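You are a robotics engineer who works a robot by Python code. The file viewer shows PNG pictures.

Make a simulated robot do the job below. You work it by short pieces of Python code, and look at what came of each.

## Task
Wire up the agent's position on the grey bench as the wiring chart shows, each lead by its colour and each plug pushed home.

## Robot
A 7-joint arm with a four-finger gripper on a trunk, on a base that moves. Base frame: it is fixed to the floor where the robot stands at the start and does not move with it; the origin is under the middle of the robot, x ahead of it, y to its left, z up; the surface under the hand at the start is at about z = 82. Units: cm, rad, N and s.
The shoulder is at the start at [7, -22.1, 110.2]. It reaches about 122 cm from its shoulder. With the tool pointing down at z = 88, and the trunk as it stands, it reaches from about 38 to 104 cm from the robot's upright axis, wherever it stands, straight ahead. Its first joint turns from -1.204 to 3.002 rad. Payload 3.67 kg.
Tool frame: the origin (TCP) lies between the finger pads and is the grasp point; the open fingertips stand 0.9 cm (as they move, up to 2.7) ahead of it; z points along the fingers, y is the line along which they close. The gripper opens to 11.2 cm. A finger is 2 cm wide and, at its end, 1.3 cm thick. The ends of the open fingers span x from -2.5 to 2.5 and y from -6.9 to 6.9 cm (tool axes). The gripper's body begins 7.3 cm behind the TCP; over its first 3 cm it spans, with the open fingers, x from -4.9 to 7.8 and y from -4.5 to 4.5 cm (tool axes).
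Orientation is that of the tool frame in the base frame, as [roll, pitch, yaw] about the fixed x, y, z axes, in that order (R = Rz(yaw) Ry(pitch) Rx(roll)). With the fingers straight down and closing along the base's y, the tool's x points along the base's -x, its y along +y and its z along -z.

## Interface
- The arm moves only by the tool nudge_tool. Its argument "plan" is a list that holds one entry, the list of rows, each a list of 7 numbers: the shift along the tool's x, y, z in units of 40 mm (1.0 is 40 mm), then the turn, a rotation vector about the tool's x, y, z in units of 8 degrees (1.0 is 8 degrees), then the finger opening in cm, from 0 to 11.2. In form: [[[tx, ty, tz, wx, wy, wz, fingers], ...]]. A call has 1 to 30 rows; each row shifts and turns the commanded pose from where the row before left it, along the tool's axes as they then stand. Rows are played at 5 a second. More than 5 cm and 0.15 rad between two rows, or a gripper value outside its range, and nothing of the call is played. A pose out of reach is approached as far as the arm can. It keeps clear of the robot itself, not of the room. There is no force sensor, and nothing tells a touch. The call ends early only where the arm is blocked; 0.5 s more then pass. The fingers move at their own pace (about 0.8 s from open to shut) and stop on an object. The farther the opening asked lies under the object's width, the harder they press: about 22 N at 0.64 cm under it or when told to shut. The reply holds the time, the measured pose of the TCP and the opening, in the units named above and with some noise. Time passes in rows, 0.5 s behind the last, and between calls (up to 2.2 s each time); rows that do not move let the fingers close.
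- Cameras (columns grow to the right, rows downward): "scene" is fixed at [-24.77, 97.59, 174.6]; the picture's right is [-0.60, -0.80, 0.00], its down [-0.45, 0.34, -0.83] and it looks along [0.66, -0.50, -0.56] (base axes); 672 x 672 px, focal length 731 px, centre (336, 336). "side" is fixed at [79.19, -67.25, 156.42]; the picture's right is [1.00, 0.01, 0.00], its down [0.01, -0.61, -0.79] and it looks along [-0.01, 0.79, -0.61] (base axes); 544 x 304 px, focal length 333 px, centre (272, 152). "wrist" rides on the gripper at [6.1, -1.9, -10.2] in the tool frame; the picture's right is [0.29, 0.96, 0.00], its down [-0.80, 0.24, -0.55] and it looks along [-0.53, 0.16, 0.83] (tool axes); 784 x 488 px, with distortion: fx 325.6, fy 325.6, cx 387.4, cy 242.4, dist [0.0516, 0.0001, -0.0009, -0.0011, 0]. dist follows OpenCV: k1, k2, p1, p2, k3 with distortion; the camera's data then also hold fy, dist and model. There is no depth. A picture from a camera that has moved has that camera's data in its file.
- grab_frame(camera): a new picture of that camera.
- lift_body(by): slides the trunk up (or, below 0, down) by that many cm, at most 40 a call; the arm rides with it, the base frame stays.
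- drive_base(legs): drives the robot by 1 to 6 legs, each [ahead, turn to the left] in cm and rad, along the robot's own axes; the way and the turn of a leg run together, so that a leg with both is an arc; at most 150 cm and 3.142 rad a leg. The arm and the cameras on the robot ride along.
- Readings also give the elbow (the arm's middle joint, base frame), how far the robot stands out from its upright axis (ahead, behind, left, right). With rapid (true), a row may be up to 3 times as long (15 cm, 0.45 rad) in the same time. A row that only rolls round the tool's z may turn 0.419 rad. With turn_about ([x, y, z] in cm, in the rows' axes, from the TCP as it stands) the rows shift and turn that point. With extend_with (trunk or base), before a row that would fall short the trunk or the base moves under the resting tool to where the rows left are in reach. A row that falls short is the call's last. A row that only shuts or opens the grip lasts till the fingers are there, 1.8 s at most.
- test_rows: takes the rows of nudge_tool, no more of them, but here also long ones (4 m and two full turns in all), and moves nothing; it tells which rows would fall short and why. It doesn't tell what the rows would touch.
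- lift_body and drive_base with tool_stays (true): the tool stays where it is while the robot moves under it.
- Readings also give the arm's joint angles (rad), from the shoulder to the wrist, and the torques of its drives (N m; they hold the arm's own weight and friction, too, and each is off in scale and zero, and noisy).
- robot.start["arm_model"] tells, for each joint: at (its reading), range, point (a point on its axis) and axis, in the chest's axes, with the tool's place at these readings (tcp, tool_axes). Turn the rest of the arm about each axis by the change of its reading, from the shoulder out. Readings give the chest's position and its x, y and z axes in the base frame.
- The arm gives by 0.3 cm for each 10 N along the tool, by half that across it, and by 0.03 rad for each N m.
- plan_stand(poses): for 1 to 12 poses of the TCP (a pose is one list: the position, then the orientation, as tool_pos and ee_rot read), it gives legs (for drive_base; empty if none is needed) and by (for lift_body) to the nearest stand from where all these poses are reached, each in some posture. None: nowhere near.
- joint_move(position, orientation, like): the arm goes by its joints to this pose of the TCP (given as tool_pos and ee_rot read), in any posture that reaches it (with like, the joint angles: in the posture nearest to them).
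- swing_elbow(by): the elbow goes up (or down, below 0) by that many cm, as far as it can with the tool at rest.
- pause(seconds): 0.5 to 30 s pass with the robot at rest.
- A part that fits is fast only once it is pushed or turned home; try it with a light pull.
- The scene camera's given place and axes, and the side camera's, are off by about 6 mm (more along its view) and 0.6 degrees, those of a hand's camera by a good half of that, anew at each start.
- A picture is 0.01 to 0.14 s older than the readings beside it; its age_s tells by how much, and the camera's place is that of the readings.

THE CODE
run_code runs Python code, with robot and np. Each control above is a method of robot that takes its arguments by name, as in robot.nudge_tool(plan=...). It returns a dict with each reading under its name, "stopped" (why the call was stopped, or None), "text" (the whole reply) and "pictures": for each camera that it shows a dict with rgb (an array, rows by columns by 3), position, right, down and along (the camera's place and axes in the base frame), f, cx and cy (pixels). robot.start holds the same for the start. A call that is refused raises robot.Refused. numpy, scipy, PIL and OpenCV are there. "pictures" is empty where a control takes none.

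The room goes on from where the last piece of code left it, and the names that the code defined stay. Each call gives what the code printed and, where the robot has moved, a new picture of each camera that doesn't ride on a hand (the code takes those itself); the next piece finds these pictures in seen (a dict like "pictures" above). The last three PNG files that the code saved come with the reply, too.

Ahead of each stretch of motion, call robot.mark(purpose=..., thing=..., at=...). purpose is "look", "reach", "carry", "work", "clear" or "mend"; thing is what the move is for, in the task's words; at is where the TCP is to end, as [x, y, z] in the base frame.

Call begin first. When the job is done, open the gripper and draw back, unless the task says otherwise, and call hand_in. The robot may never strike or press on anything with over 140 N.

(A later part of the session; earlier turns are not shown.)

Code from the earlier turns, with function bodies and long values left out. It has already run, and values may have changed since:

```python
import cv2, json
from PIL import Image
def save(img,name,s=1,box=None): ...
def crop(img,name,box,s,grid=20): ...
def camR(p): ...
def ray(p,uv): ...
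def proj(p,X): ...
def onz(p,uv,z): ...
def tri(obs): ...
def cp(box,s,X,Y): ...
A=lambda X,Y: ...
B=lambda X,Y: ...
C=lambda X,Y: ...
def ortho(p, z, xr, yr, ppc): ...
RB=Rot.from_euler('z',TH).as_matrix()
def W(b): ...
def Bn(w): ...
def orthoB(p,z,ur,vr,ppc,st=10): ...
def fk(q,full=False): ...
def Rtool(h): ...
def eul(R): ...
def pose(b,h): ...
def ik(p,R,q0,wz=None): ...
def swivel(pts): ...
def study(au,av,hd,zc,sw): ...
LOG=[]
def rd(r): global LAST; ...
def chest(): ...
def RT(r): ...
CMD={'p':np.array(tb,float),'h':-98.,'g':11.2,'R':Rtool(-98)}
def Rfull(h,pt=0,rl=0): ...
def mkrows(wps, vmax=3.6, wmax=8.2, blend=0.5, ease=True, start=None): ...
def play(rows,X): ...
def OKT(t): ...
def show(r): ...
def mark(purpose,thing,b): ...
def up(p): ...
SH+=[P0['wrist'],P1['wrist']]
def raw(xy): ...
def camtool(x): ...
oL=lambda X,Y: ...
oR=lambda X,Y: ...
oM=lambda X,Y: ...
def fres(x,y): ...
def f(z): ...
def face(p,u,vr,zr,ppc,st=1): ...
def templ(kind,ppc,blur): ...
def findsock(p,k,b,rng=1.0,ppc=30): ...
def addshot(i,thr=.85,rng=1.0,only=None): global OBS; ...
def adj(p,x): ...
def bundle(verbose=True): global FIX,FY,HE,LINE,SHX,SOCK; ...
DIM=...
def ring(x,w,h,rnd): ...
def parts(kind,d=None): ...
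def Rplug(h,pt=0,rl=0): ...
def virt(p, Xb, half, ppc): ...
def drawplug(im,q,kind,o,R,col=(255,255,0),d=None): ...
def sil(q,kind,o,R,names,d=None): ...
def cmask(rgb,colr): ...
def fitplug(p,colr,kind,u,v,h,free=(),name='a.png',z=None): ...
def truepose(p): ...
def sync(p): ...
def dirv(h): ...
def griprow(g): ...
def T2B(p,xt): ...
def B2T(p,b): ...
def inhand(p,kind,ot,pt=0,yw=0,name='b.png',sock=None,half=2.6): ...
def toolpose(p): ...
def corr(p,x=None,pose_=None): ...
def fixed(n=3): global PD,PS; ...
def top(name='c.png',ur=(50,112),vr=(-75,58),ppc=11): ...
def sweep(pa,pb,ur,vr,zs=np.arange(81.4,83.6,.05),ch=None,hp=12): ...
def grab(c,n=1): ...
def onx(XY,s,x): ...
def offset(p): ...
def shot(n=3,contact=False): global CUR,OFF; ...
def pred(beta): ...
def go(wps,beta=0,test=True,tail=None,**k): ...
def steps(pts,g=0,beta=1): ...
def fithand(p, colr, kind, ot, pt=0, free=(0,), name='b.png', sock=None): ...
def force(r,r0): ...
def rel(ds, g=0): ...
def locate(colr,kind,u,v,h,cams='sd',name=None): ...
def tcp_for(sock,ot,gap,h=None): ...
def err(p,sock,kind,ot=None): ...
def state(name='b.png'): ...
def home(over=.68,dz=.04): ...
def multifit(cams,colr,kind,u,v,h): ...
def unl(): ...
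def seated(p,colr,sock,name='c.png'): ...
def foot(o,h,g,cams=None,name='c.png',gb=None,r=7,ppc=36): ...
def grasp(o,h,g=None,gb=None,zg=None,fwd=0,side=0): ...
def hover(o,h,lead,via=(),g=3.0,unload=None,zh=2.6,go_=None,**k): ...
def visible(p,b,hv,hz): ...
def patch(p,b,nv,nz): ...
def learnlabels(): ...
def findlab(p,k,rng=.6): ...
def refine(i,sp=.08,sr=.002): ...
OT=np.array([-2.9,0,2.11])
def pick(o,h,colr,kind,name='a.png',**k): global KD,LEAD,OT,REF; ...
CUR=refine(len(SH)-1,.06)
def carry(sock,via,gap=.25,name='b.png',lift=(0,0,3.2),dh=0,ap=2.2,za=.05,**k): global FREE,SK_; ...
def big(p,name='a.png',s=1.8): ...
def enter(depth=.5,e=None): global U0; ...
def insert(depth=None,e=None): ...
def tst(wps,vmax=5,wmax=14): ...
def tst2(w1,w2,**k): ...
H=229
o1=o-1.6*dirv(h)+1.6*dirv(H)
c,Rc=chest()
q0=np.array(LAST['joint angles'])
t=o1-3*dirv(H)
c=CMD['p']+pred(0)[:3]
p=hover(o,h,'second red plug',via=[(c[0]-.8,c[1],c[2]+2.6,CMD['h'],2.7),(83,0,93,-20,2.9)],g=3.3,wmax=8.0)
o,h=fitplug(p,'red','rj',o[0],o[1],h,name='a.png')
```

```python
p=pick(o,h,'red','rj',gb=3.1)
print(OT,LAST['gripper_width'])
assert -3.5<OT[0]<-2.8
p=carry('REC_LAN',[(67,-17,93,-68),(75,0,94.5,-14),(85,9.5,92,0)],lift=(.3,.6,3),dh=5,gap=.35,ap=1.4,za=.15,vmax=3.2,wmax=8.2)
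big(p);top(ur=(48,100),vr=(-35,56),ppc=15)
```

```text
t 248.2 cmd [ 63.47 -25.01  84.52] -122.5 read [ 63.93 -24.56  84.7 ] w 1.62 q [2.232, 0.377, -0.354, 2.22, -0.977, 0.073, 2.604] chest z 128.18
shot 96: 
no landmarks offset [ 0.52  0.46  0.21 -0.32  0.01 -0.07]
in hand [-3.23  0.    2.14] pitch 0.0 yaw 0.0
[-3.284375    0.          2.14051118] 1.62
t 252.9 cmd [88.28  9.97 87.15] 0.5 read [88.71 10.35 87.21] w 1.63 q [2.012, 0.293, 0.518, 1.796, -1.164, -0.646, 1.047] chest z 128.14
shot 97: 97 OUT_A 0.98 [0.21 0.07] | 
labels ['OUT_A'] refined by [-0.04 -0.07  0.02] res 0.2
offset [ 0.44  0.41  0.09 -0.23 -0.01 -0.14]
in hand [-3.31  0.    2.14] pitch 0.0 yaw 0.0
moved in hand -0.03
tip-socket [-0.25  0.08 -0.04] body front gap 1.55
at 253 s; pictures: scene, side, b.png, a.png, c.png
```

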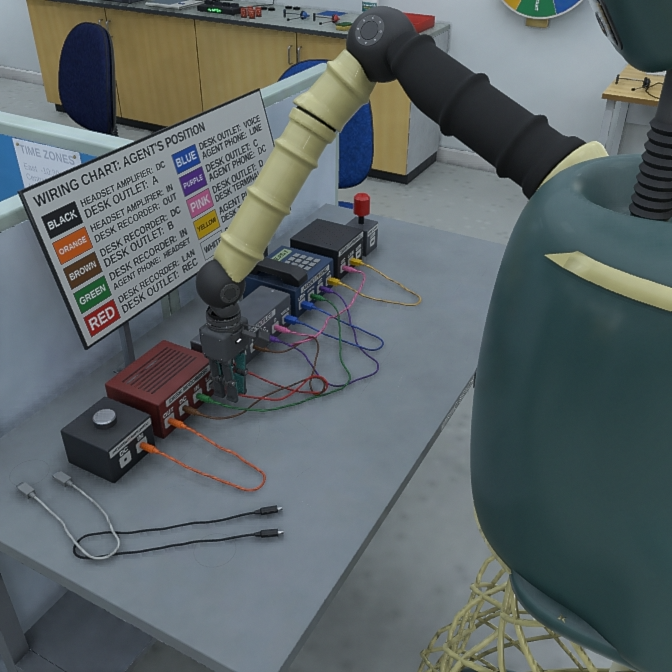

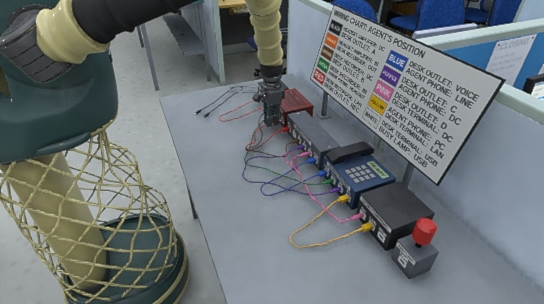

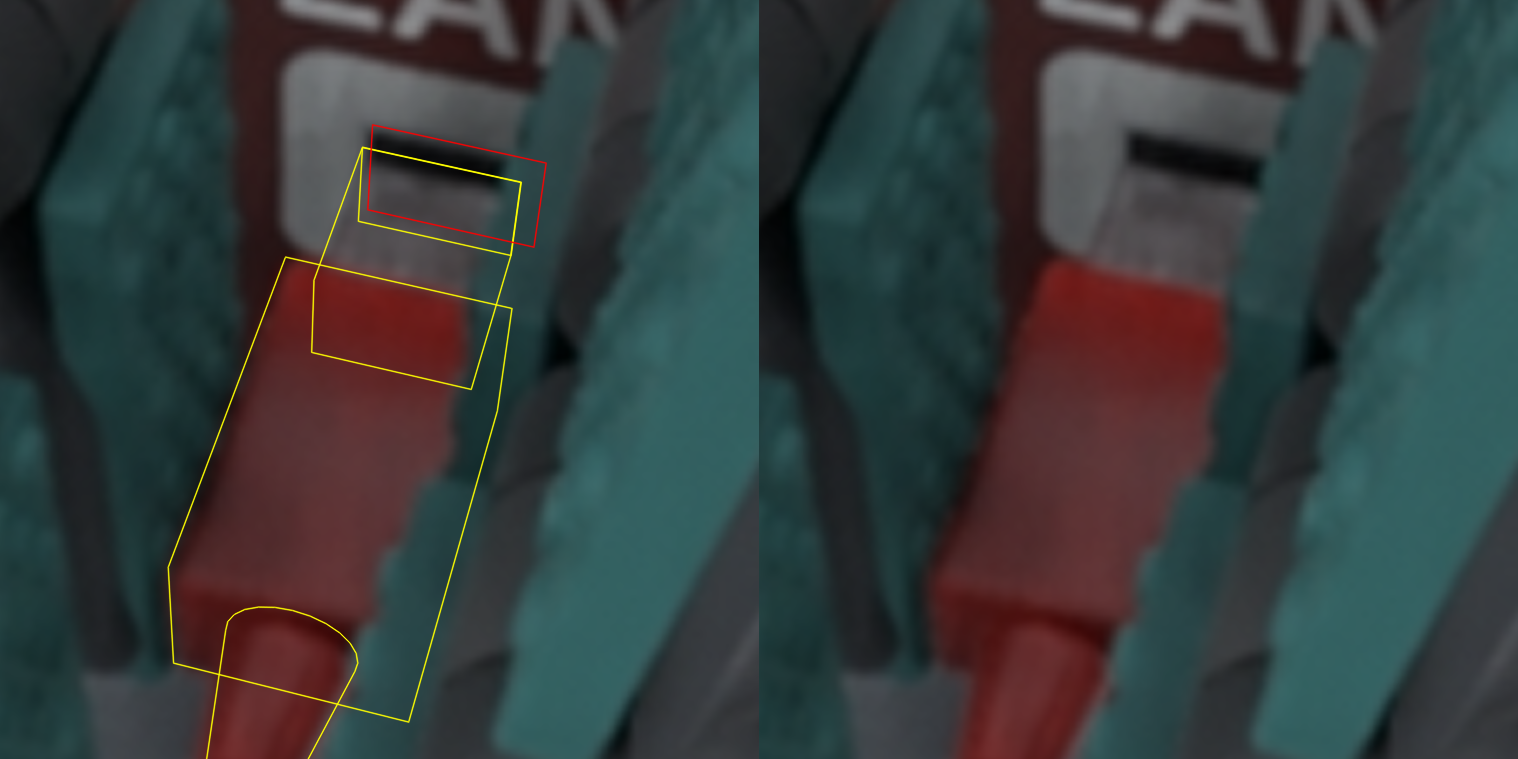

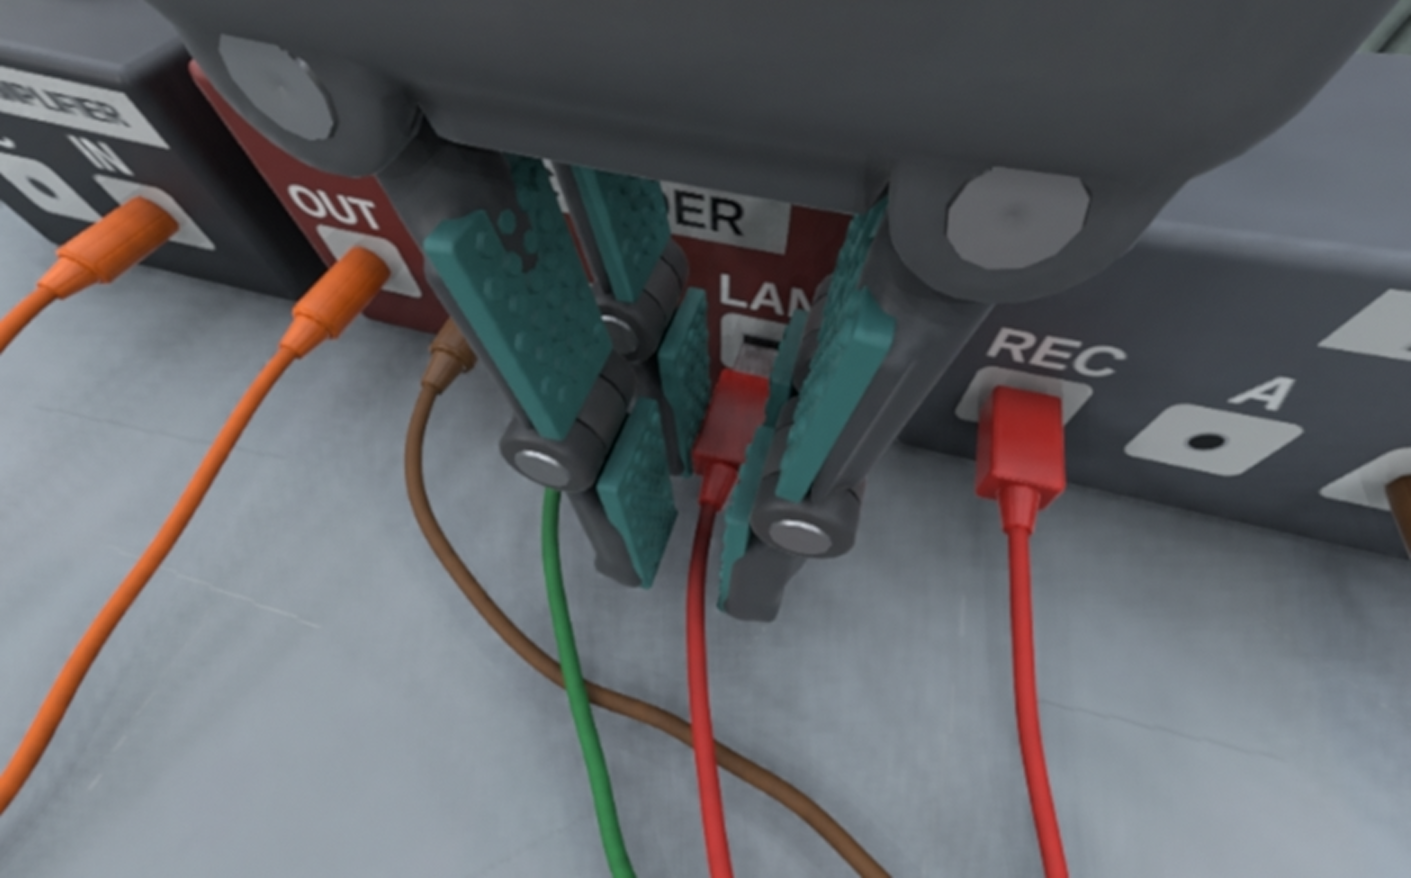

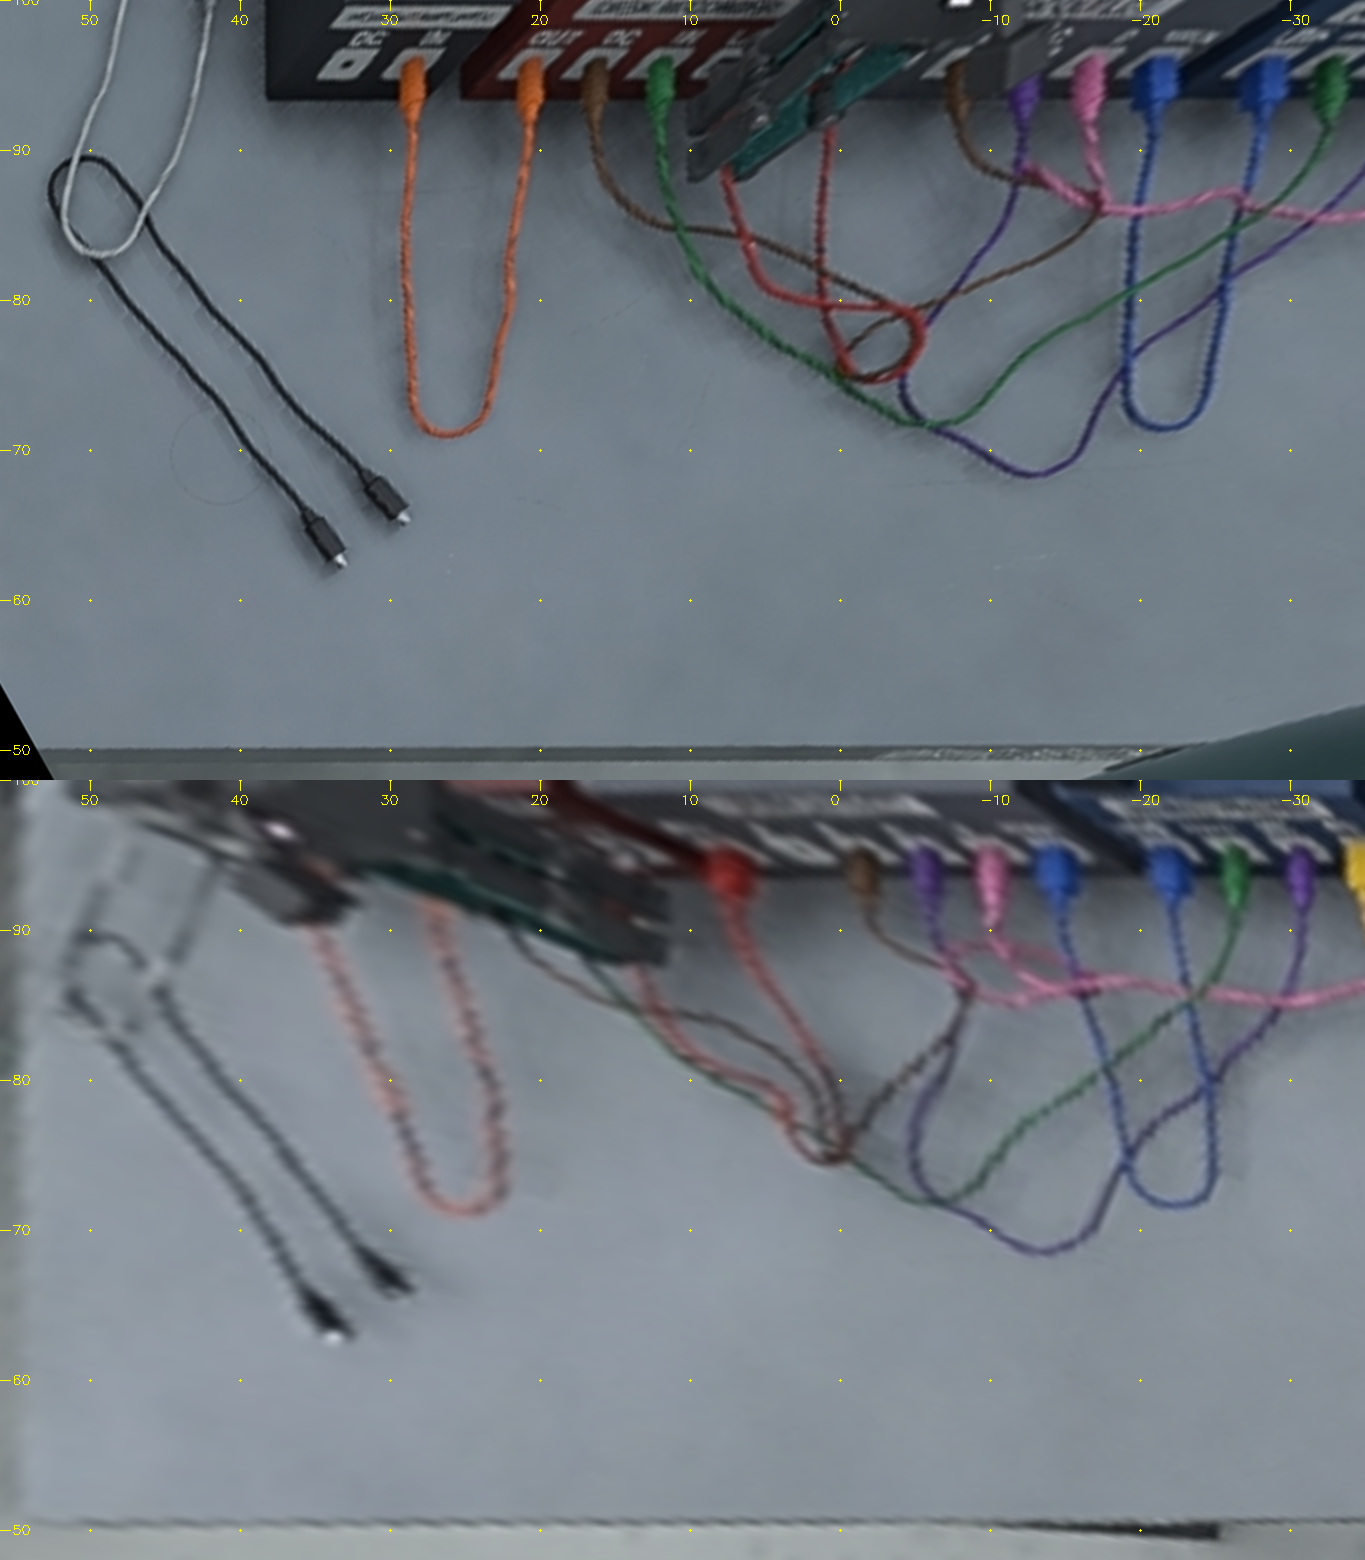

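```python
insert(e=(-.25,.03,-.01))
```

```text
t 253.9 cmd [89.13  9.94 87.16] 0.5 read [89.32 10.36 87.26] w 1.63 q [2.002, 0.3, 0.531, 1.777, -1.164, -0.665, 1.037] chest z 128.23
shot 98: 98 OUT_A 0.98 [-0.15  0.03] | 
labels ['OUT_A'] refined by [ 0.03  0.07 -0.02] res 0.4
offset [ 0.29  0.38  0.08 -0.31 -0.08 -0.06]
in hand [-3.29  0.    2.14] pitch 0.0 yaw 0.0
   => gap 0.85  side 0.01  up -0.03  slip -0.00  w 1.63 F [ 3.6  1.  -3.9]
t 255.1 cmd [90.51  9.94 87.2 ] 0.5 read [90.09 10.21 87.23] w 1.56 q [1.988, 0.304, 0.545, 1.745, -1.133, -0.693, 0.993] chest z 128.09
shot 99: 99 OUT_A 0.99 [0.04 0.03] | 
labels ['OUT_A'] refined by [0.02 0.01 0.02] res 0.4
offset [-0.34  0.34  0.09 -0.25  0.75 -0.02]
in hand [-3.29  0.    2.14] pitch 0.0 yaw 0.0
   => gap 0.12  side -0.03  up -0.03  slip -0.01  w 1.56 F [ 32.   -0.5 -10.5]
at 255 s; pictures: scene, side, a.png, b.png
```

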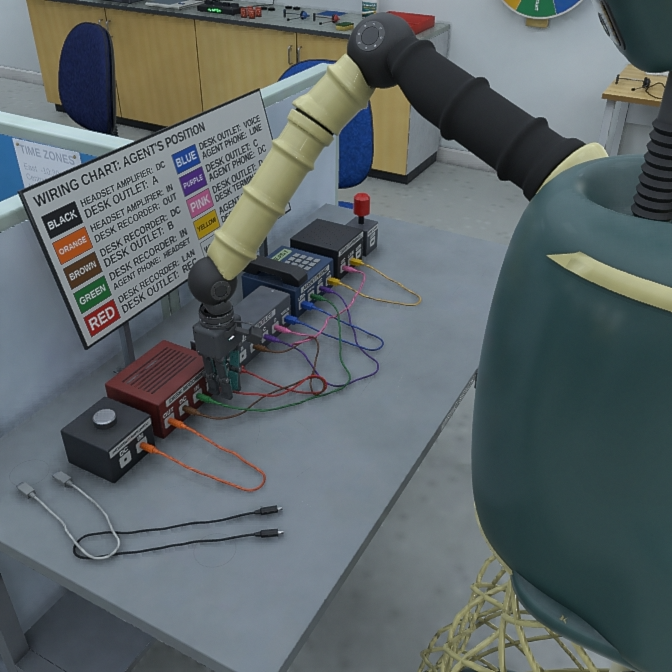

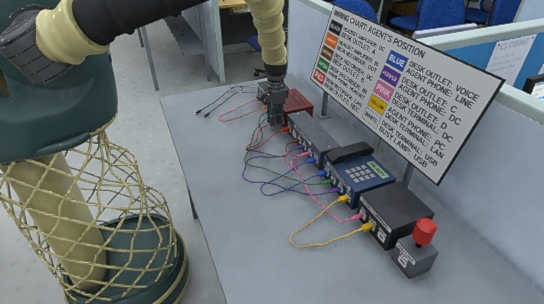

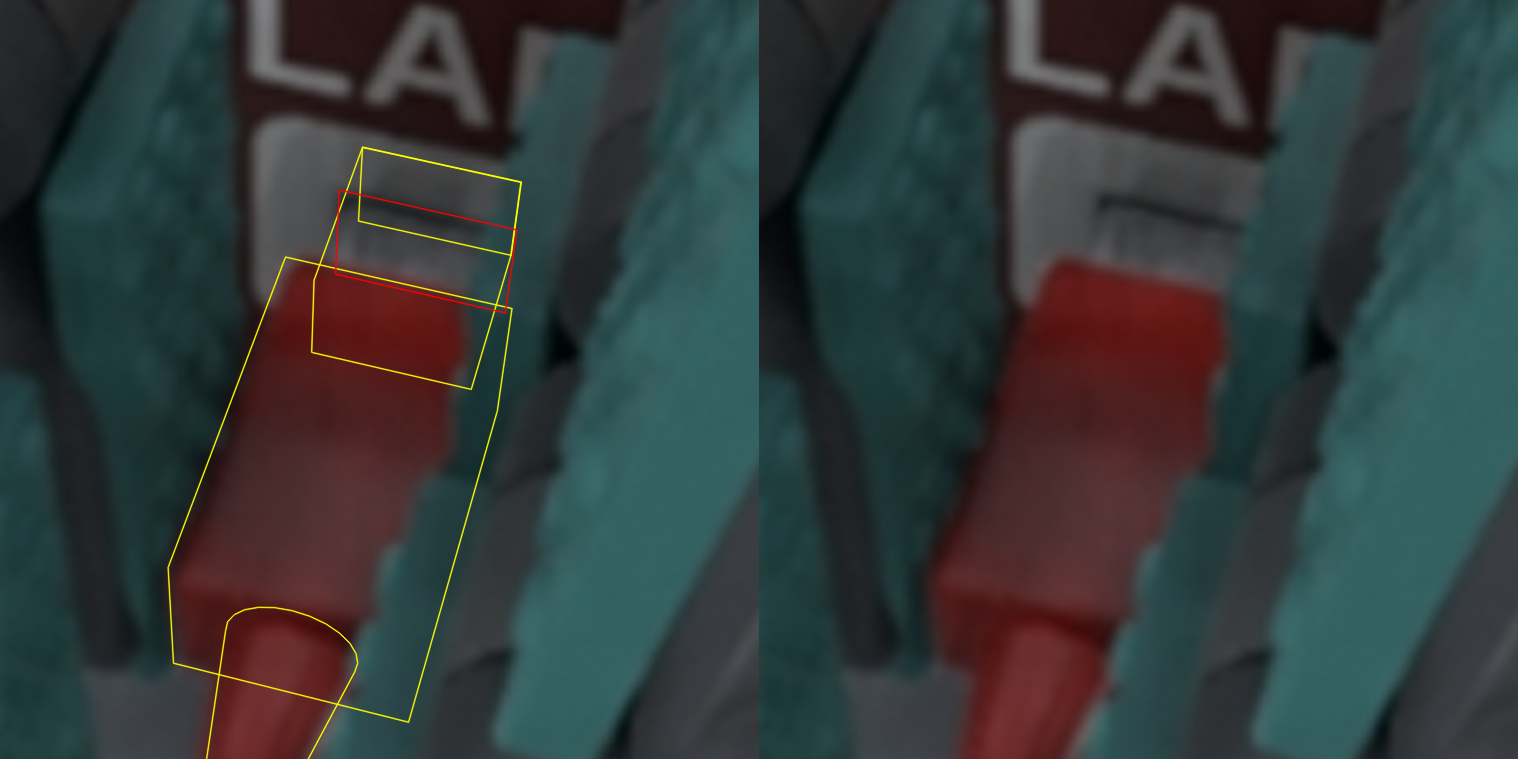

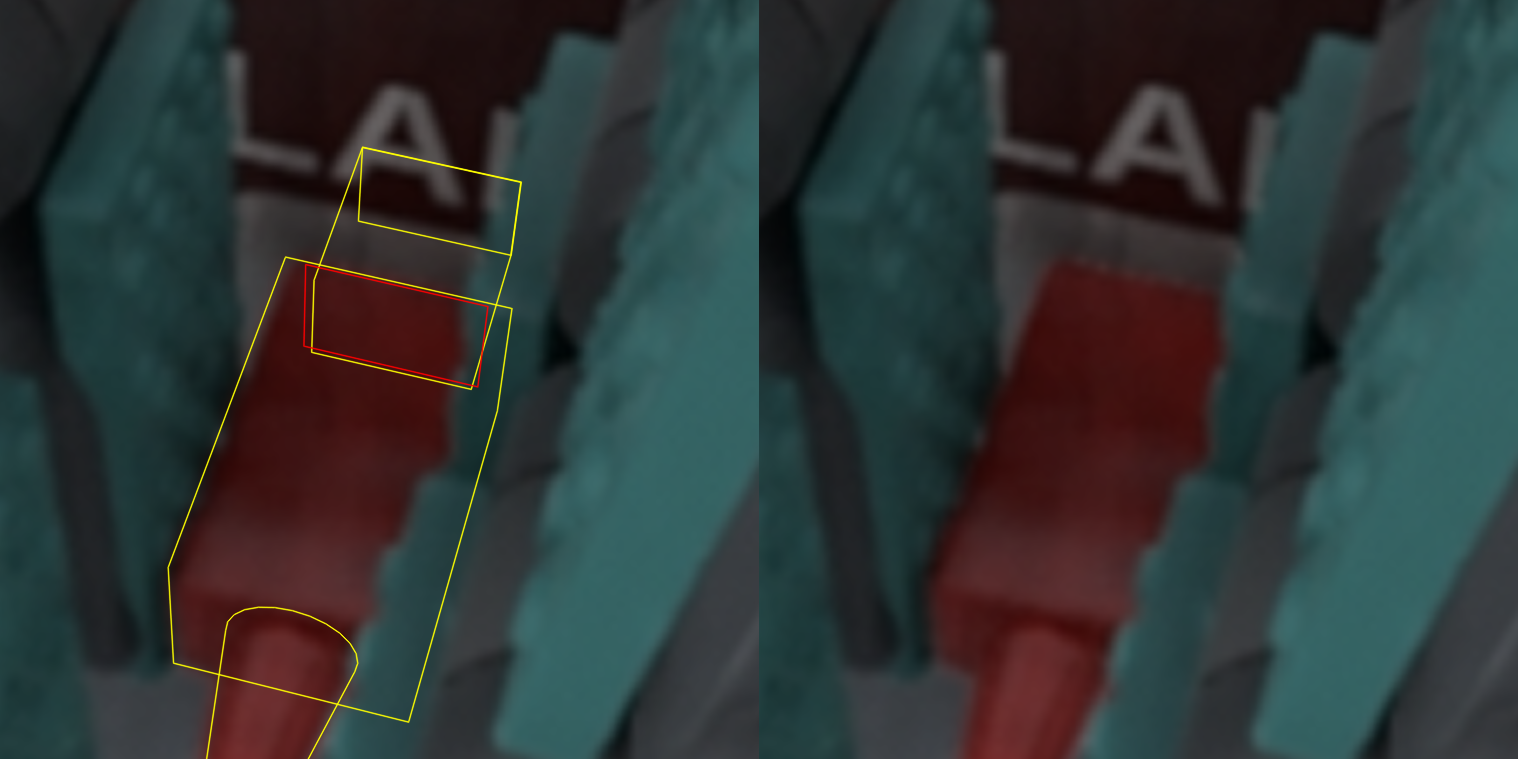

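```python
o,h=locate('black','dc',65.74,29.7,222,cams='s')
p=hover(o,h,'black plug',via=[(85,13,93,28,2.7)],unload=unl(),g=2.7,wmax=8.4)
o,h=fitplug(p,'black','dc',o[0],o[1],h,name='a.png')
foot(o,h,2.7,cams=[CUR],r=7,ppc=50);big(p,'b.png')
```

```text
black front [65.72 29.69 82.63] h 222.7 fill 0.99 {}
t 255.9 cmd [89.84  9.94 87.2 ] 0.5 read [90.21 10.3  87.34] w 2.7 q [1.998, 0.298, 0.536, 1.756, -1.143, -0.677, 1.012] chest z 128.18
t 262.3 cmd [67.56 31.38 87.16] 222.8 read [68.12 31.83 87.46] w 2.7 q [1.887, 0.099, 0.859, 2.063, -1.583, -0.834, -2.035] chest z 128.09
shot 100: 
no landmarks offset [ 0.66  0.48  0.36 -0.46 -0.04  0.04]
black front [66.12 29.7  82.63] h 222.7 fill 0.99 {}
at 262 s; pictures: scene, side, a.png, c.png, b.png
```

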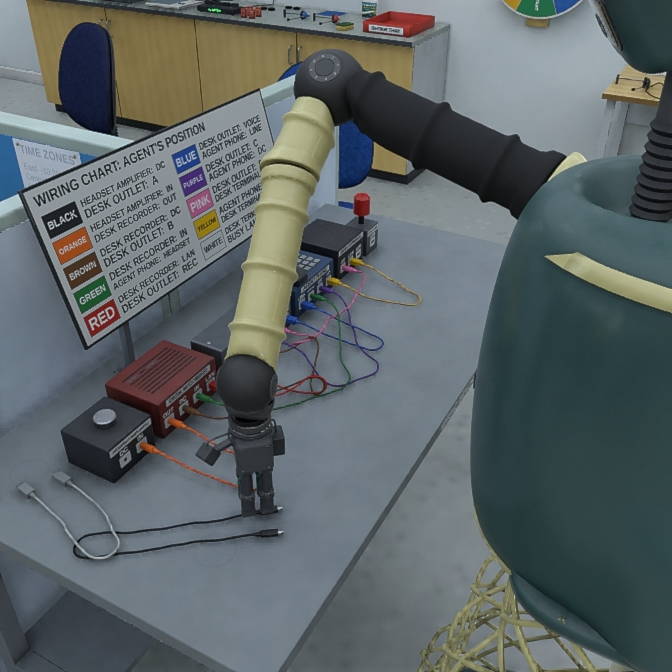

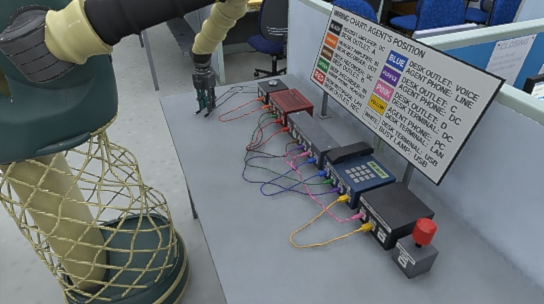

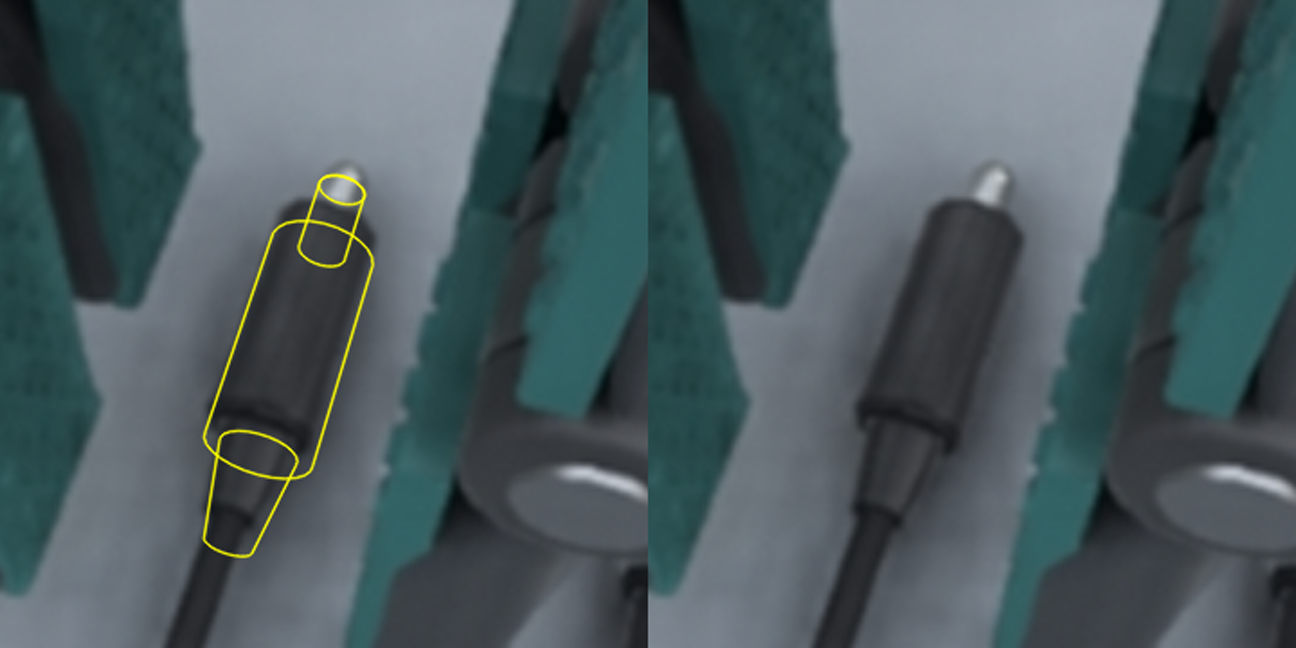

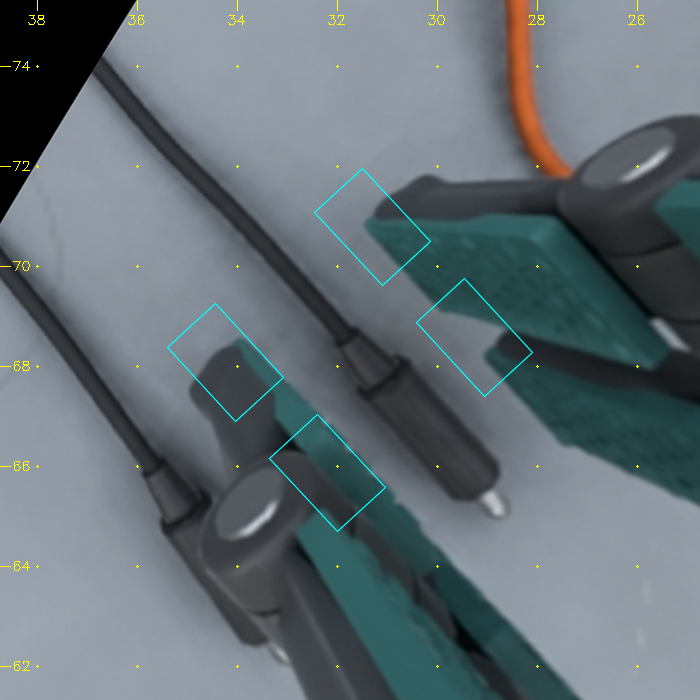

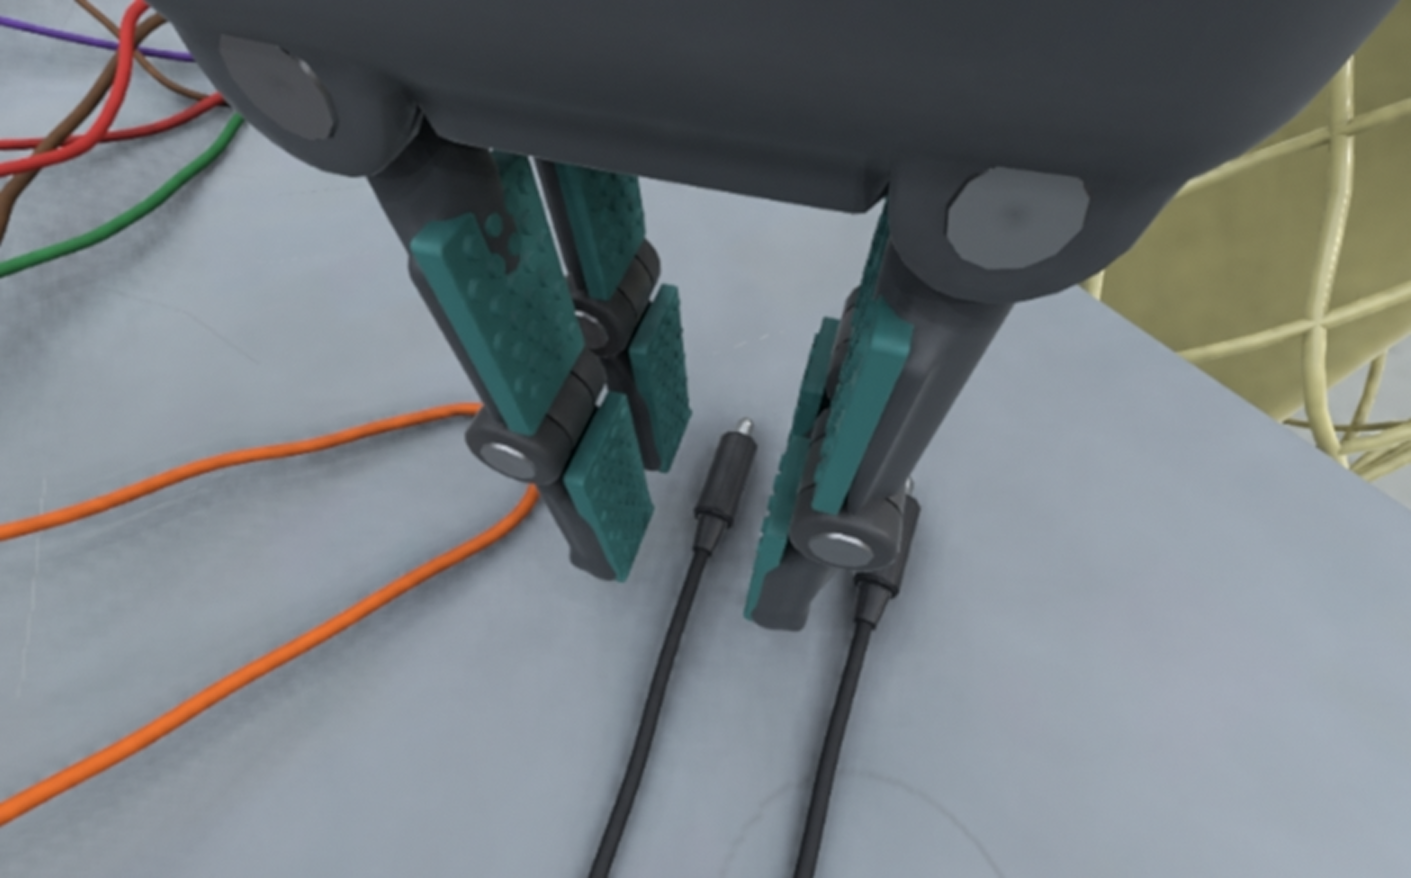

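```python
from scipy.ndimage import map_coordinates
def gray(p): return cv2.GaussianBlur(p['rgb'].astype(np.float32).mean(2),(0,0),.5)
def frontscan(p,o,R,kind,rng=.7,ang=(-5,60),sign=1):
    # contrast across the top front edge of the body, as the plug is slid along its axis
    d=DIM[kind];G=gray(p)
    if kind in('dc','jack'): a=np.radians(np.linspace(*ang,14));P=np.c_[0*a,np.sin(a)*d['w']/2*.97,np.cos(a)*d['w']/2*.97]
    else: y=np.linspace(-.2,d['w']/2-.15,14);P=np.c_[0*y,y,0*y+d['h']/2]
    xs=np.arange(-rng,rng,.01);I=[]
    for x in xs:
        e=proj(p,W(o+(P+[x,0,0])@R.T));I.append(map_coordinates(G,[e[:,1],e[:,0]],order=3).mean())
    g=np.gradient(np.convolve(I,np.ones(7)/7,'same'))*sign;g[:8]=0;g[-8:]=0;i=g.argmax();return xs[i],g[i]*100
dx,s=frontscan(p,o,Rplug(h),'dc');print(dx,s)
# check the method on earlier shots of known plugs
o_=o+dx*dirv(h);q=virt(p,o_+Rplug(h)@[-1.2,0,0],3.6,50);im=q['rgb'].copy();drawplug(im,q,'dc',o_,Rplug(h));Image.fromarray(cv2.resize(np.hstack([im,q['rgb']]),None,fx=1.8,fy=1.8,interpolation=cv2.INTER_CUBIC)).save('a.png')
def handR(p): t,R=toolpose(p);return RB.T@R@np.diag([-1,1,-1.])
for i,ot,kd in((66,[-3.405,0,2.117],'dc'),(67,[-3.405,0,2.117],'dc'),(71,[-3.012,0,2.093],'jack'),(72,[-3.012,0,2.093],'jack'),(76,[-3.227,0,2.11],'jack'),(77,[-3.227,0,2.11],'jack')):
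    pp=corr(SH[i]);print(i,np.round(frontscan(pp,T2B(pp,np.array(ot)),handR(pp),kd),2))
```

```text
0.32000000000000095 506.8139757428845
66 [2.0000e-02 4.2952e+02]
67 [  0.   219.19]
71 [7.00e-02 2.86e+02]
72 [  0.29 199.22]
76 [1.0000e-01 3.2899e+02]
77 [  0.2  182.51]
at 262 s; pictures: a.png
```

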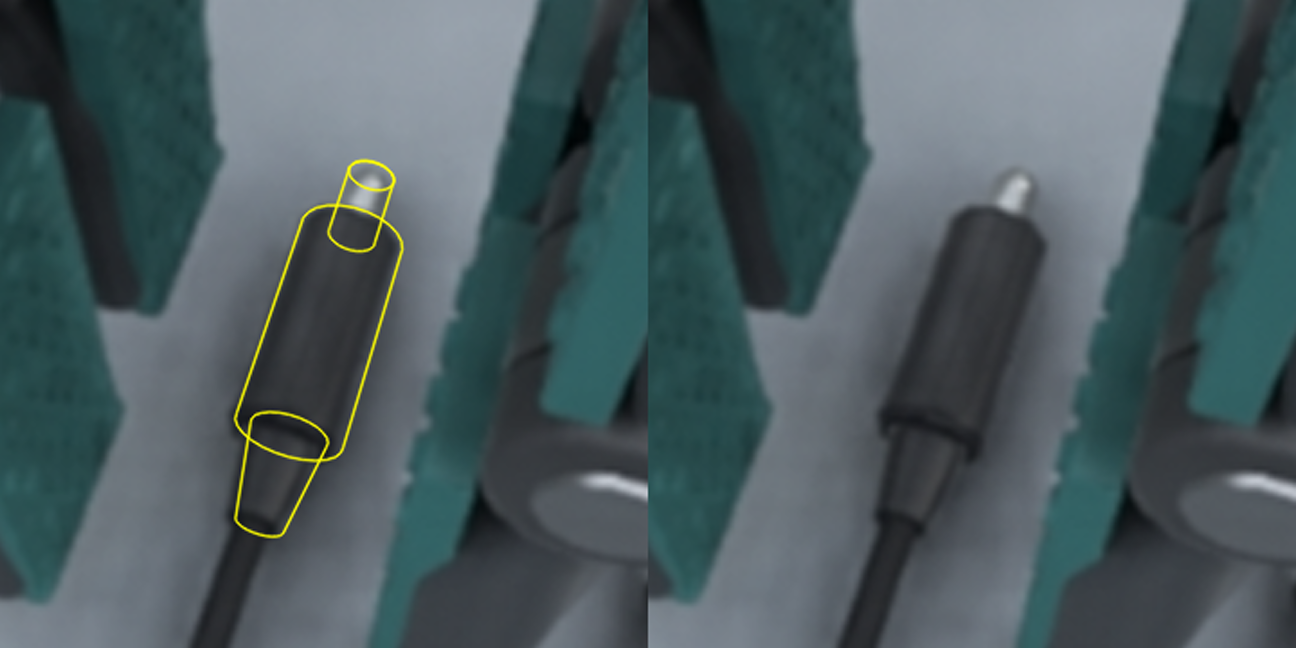

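```python
_fithand=fithand
def fithand(p,colr,kind,ot,pt=0,free=(0,),name='b.png',sock=None):
    if colr not in('black','white'): return _fithand(p,colr,kind,ot,pt,free,name,sock)
    ot=np.array(ot,float);dx,s=frontscan(p,T2B(p,ot),handR(p),kind,rng=.55 if sock is None else .25,sign=1 if colr=='black' else WSIGN)
    y=ot+[-dx+(.06 if sock is None else 0),0,0];print('in hand (edge)',y.round(2),'strength',round(s))
    if name: inhand(p,kind,y-[0 if sock else .05,0,0],0,0,name=name,sock=sock)
    return y
WSIGN=1
p=pick(o_,h,'black','dc')
print(OT,LAST['gripper_width'])
```

```text
t 264.0 cmd [67.53 31.09 84.42] 223.0 read [67.99 31.72 84.67] w 1.25 q [1.847, 0.086, 0.833, 2.046, -1.635, -0.817, -2.018] chest z 128.11
shot 101: 
no landmarks offset [ 0.55  0.69  0.26 -0.21 -0.09  0.06]
in hand (edge) [-3.01  0.    2.09] strength 443
[-3.06        0.          2.08734527] 1.25
at 264 s; pictures: scene, side, a.png
```

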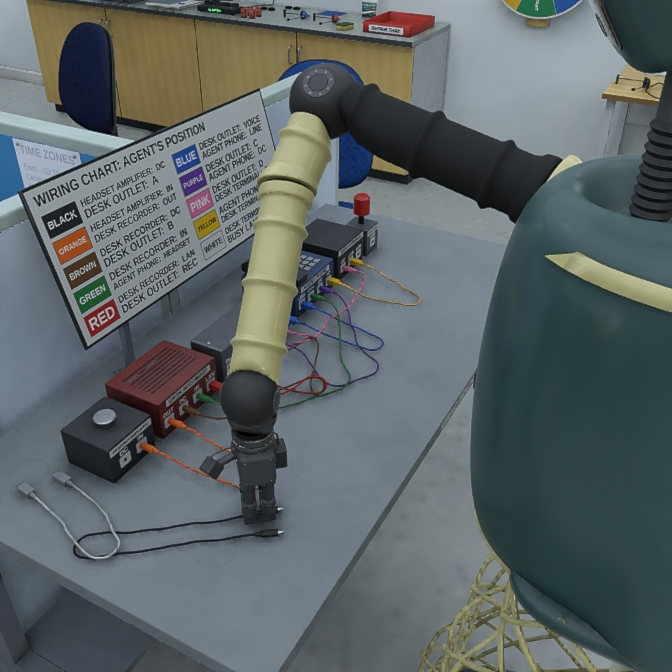

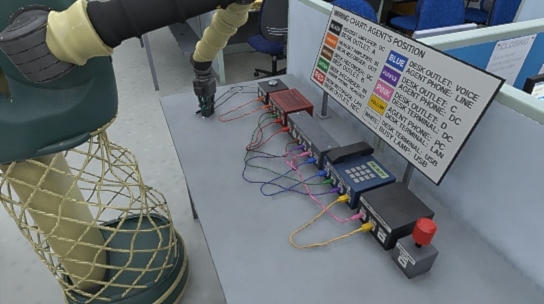

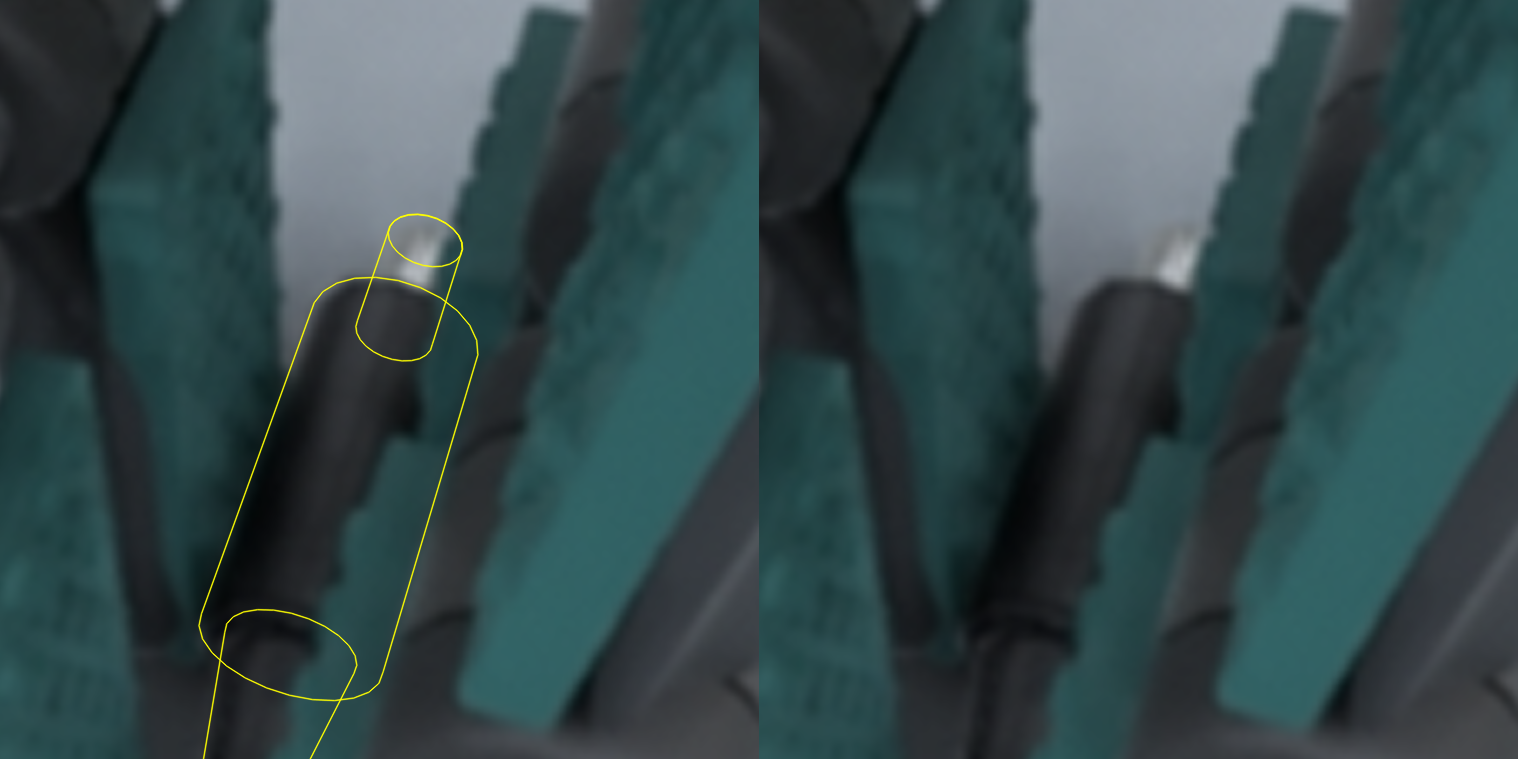

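```python
p=carry('OUT_A',[(66.5,25,93.5,180),(67,15,96,118),(72,5,96,58),(81,-.4,94.5,8),(86.6,-.6,91,0)],lift=(-.4,-.6,3.2),dh=-6,gap=.35,ap=1.4,za=.15,vmax=3.2,wmax=8.4)
big(p);top(ur=(48,110),vr=(-35,58),ppc=13)
```

```text
t 271.4 cmd [88.87 -0.94 87.08] 0.5 read [89.03 -0.48 87.11] w 1.28 q [1.943, 0.586, 0.632, 1.805, -1.363, -0.815, 0.976] chest z 128.32
shot 102: 
labels ['REC_IN', 'OUT_C'] refined by [0.05 0.01 0.1 ] res 0.3
offset [ 0.29  0.51  0.08 -0.41  0.06 -0.08]
in hand (edge) [-3.08  0.    2.09] strength 311
moved in hand -0.02
tip-socket [-0.48  0.16 -0.07] body front gap 1.38
at 271 s; pictures: scene, side, b.png, a.png, c.png
```

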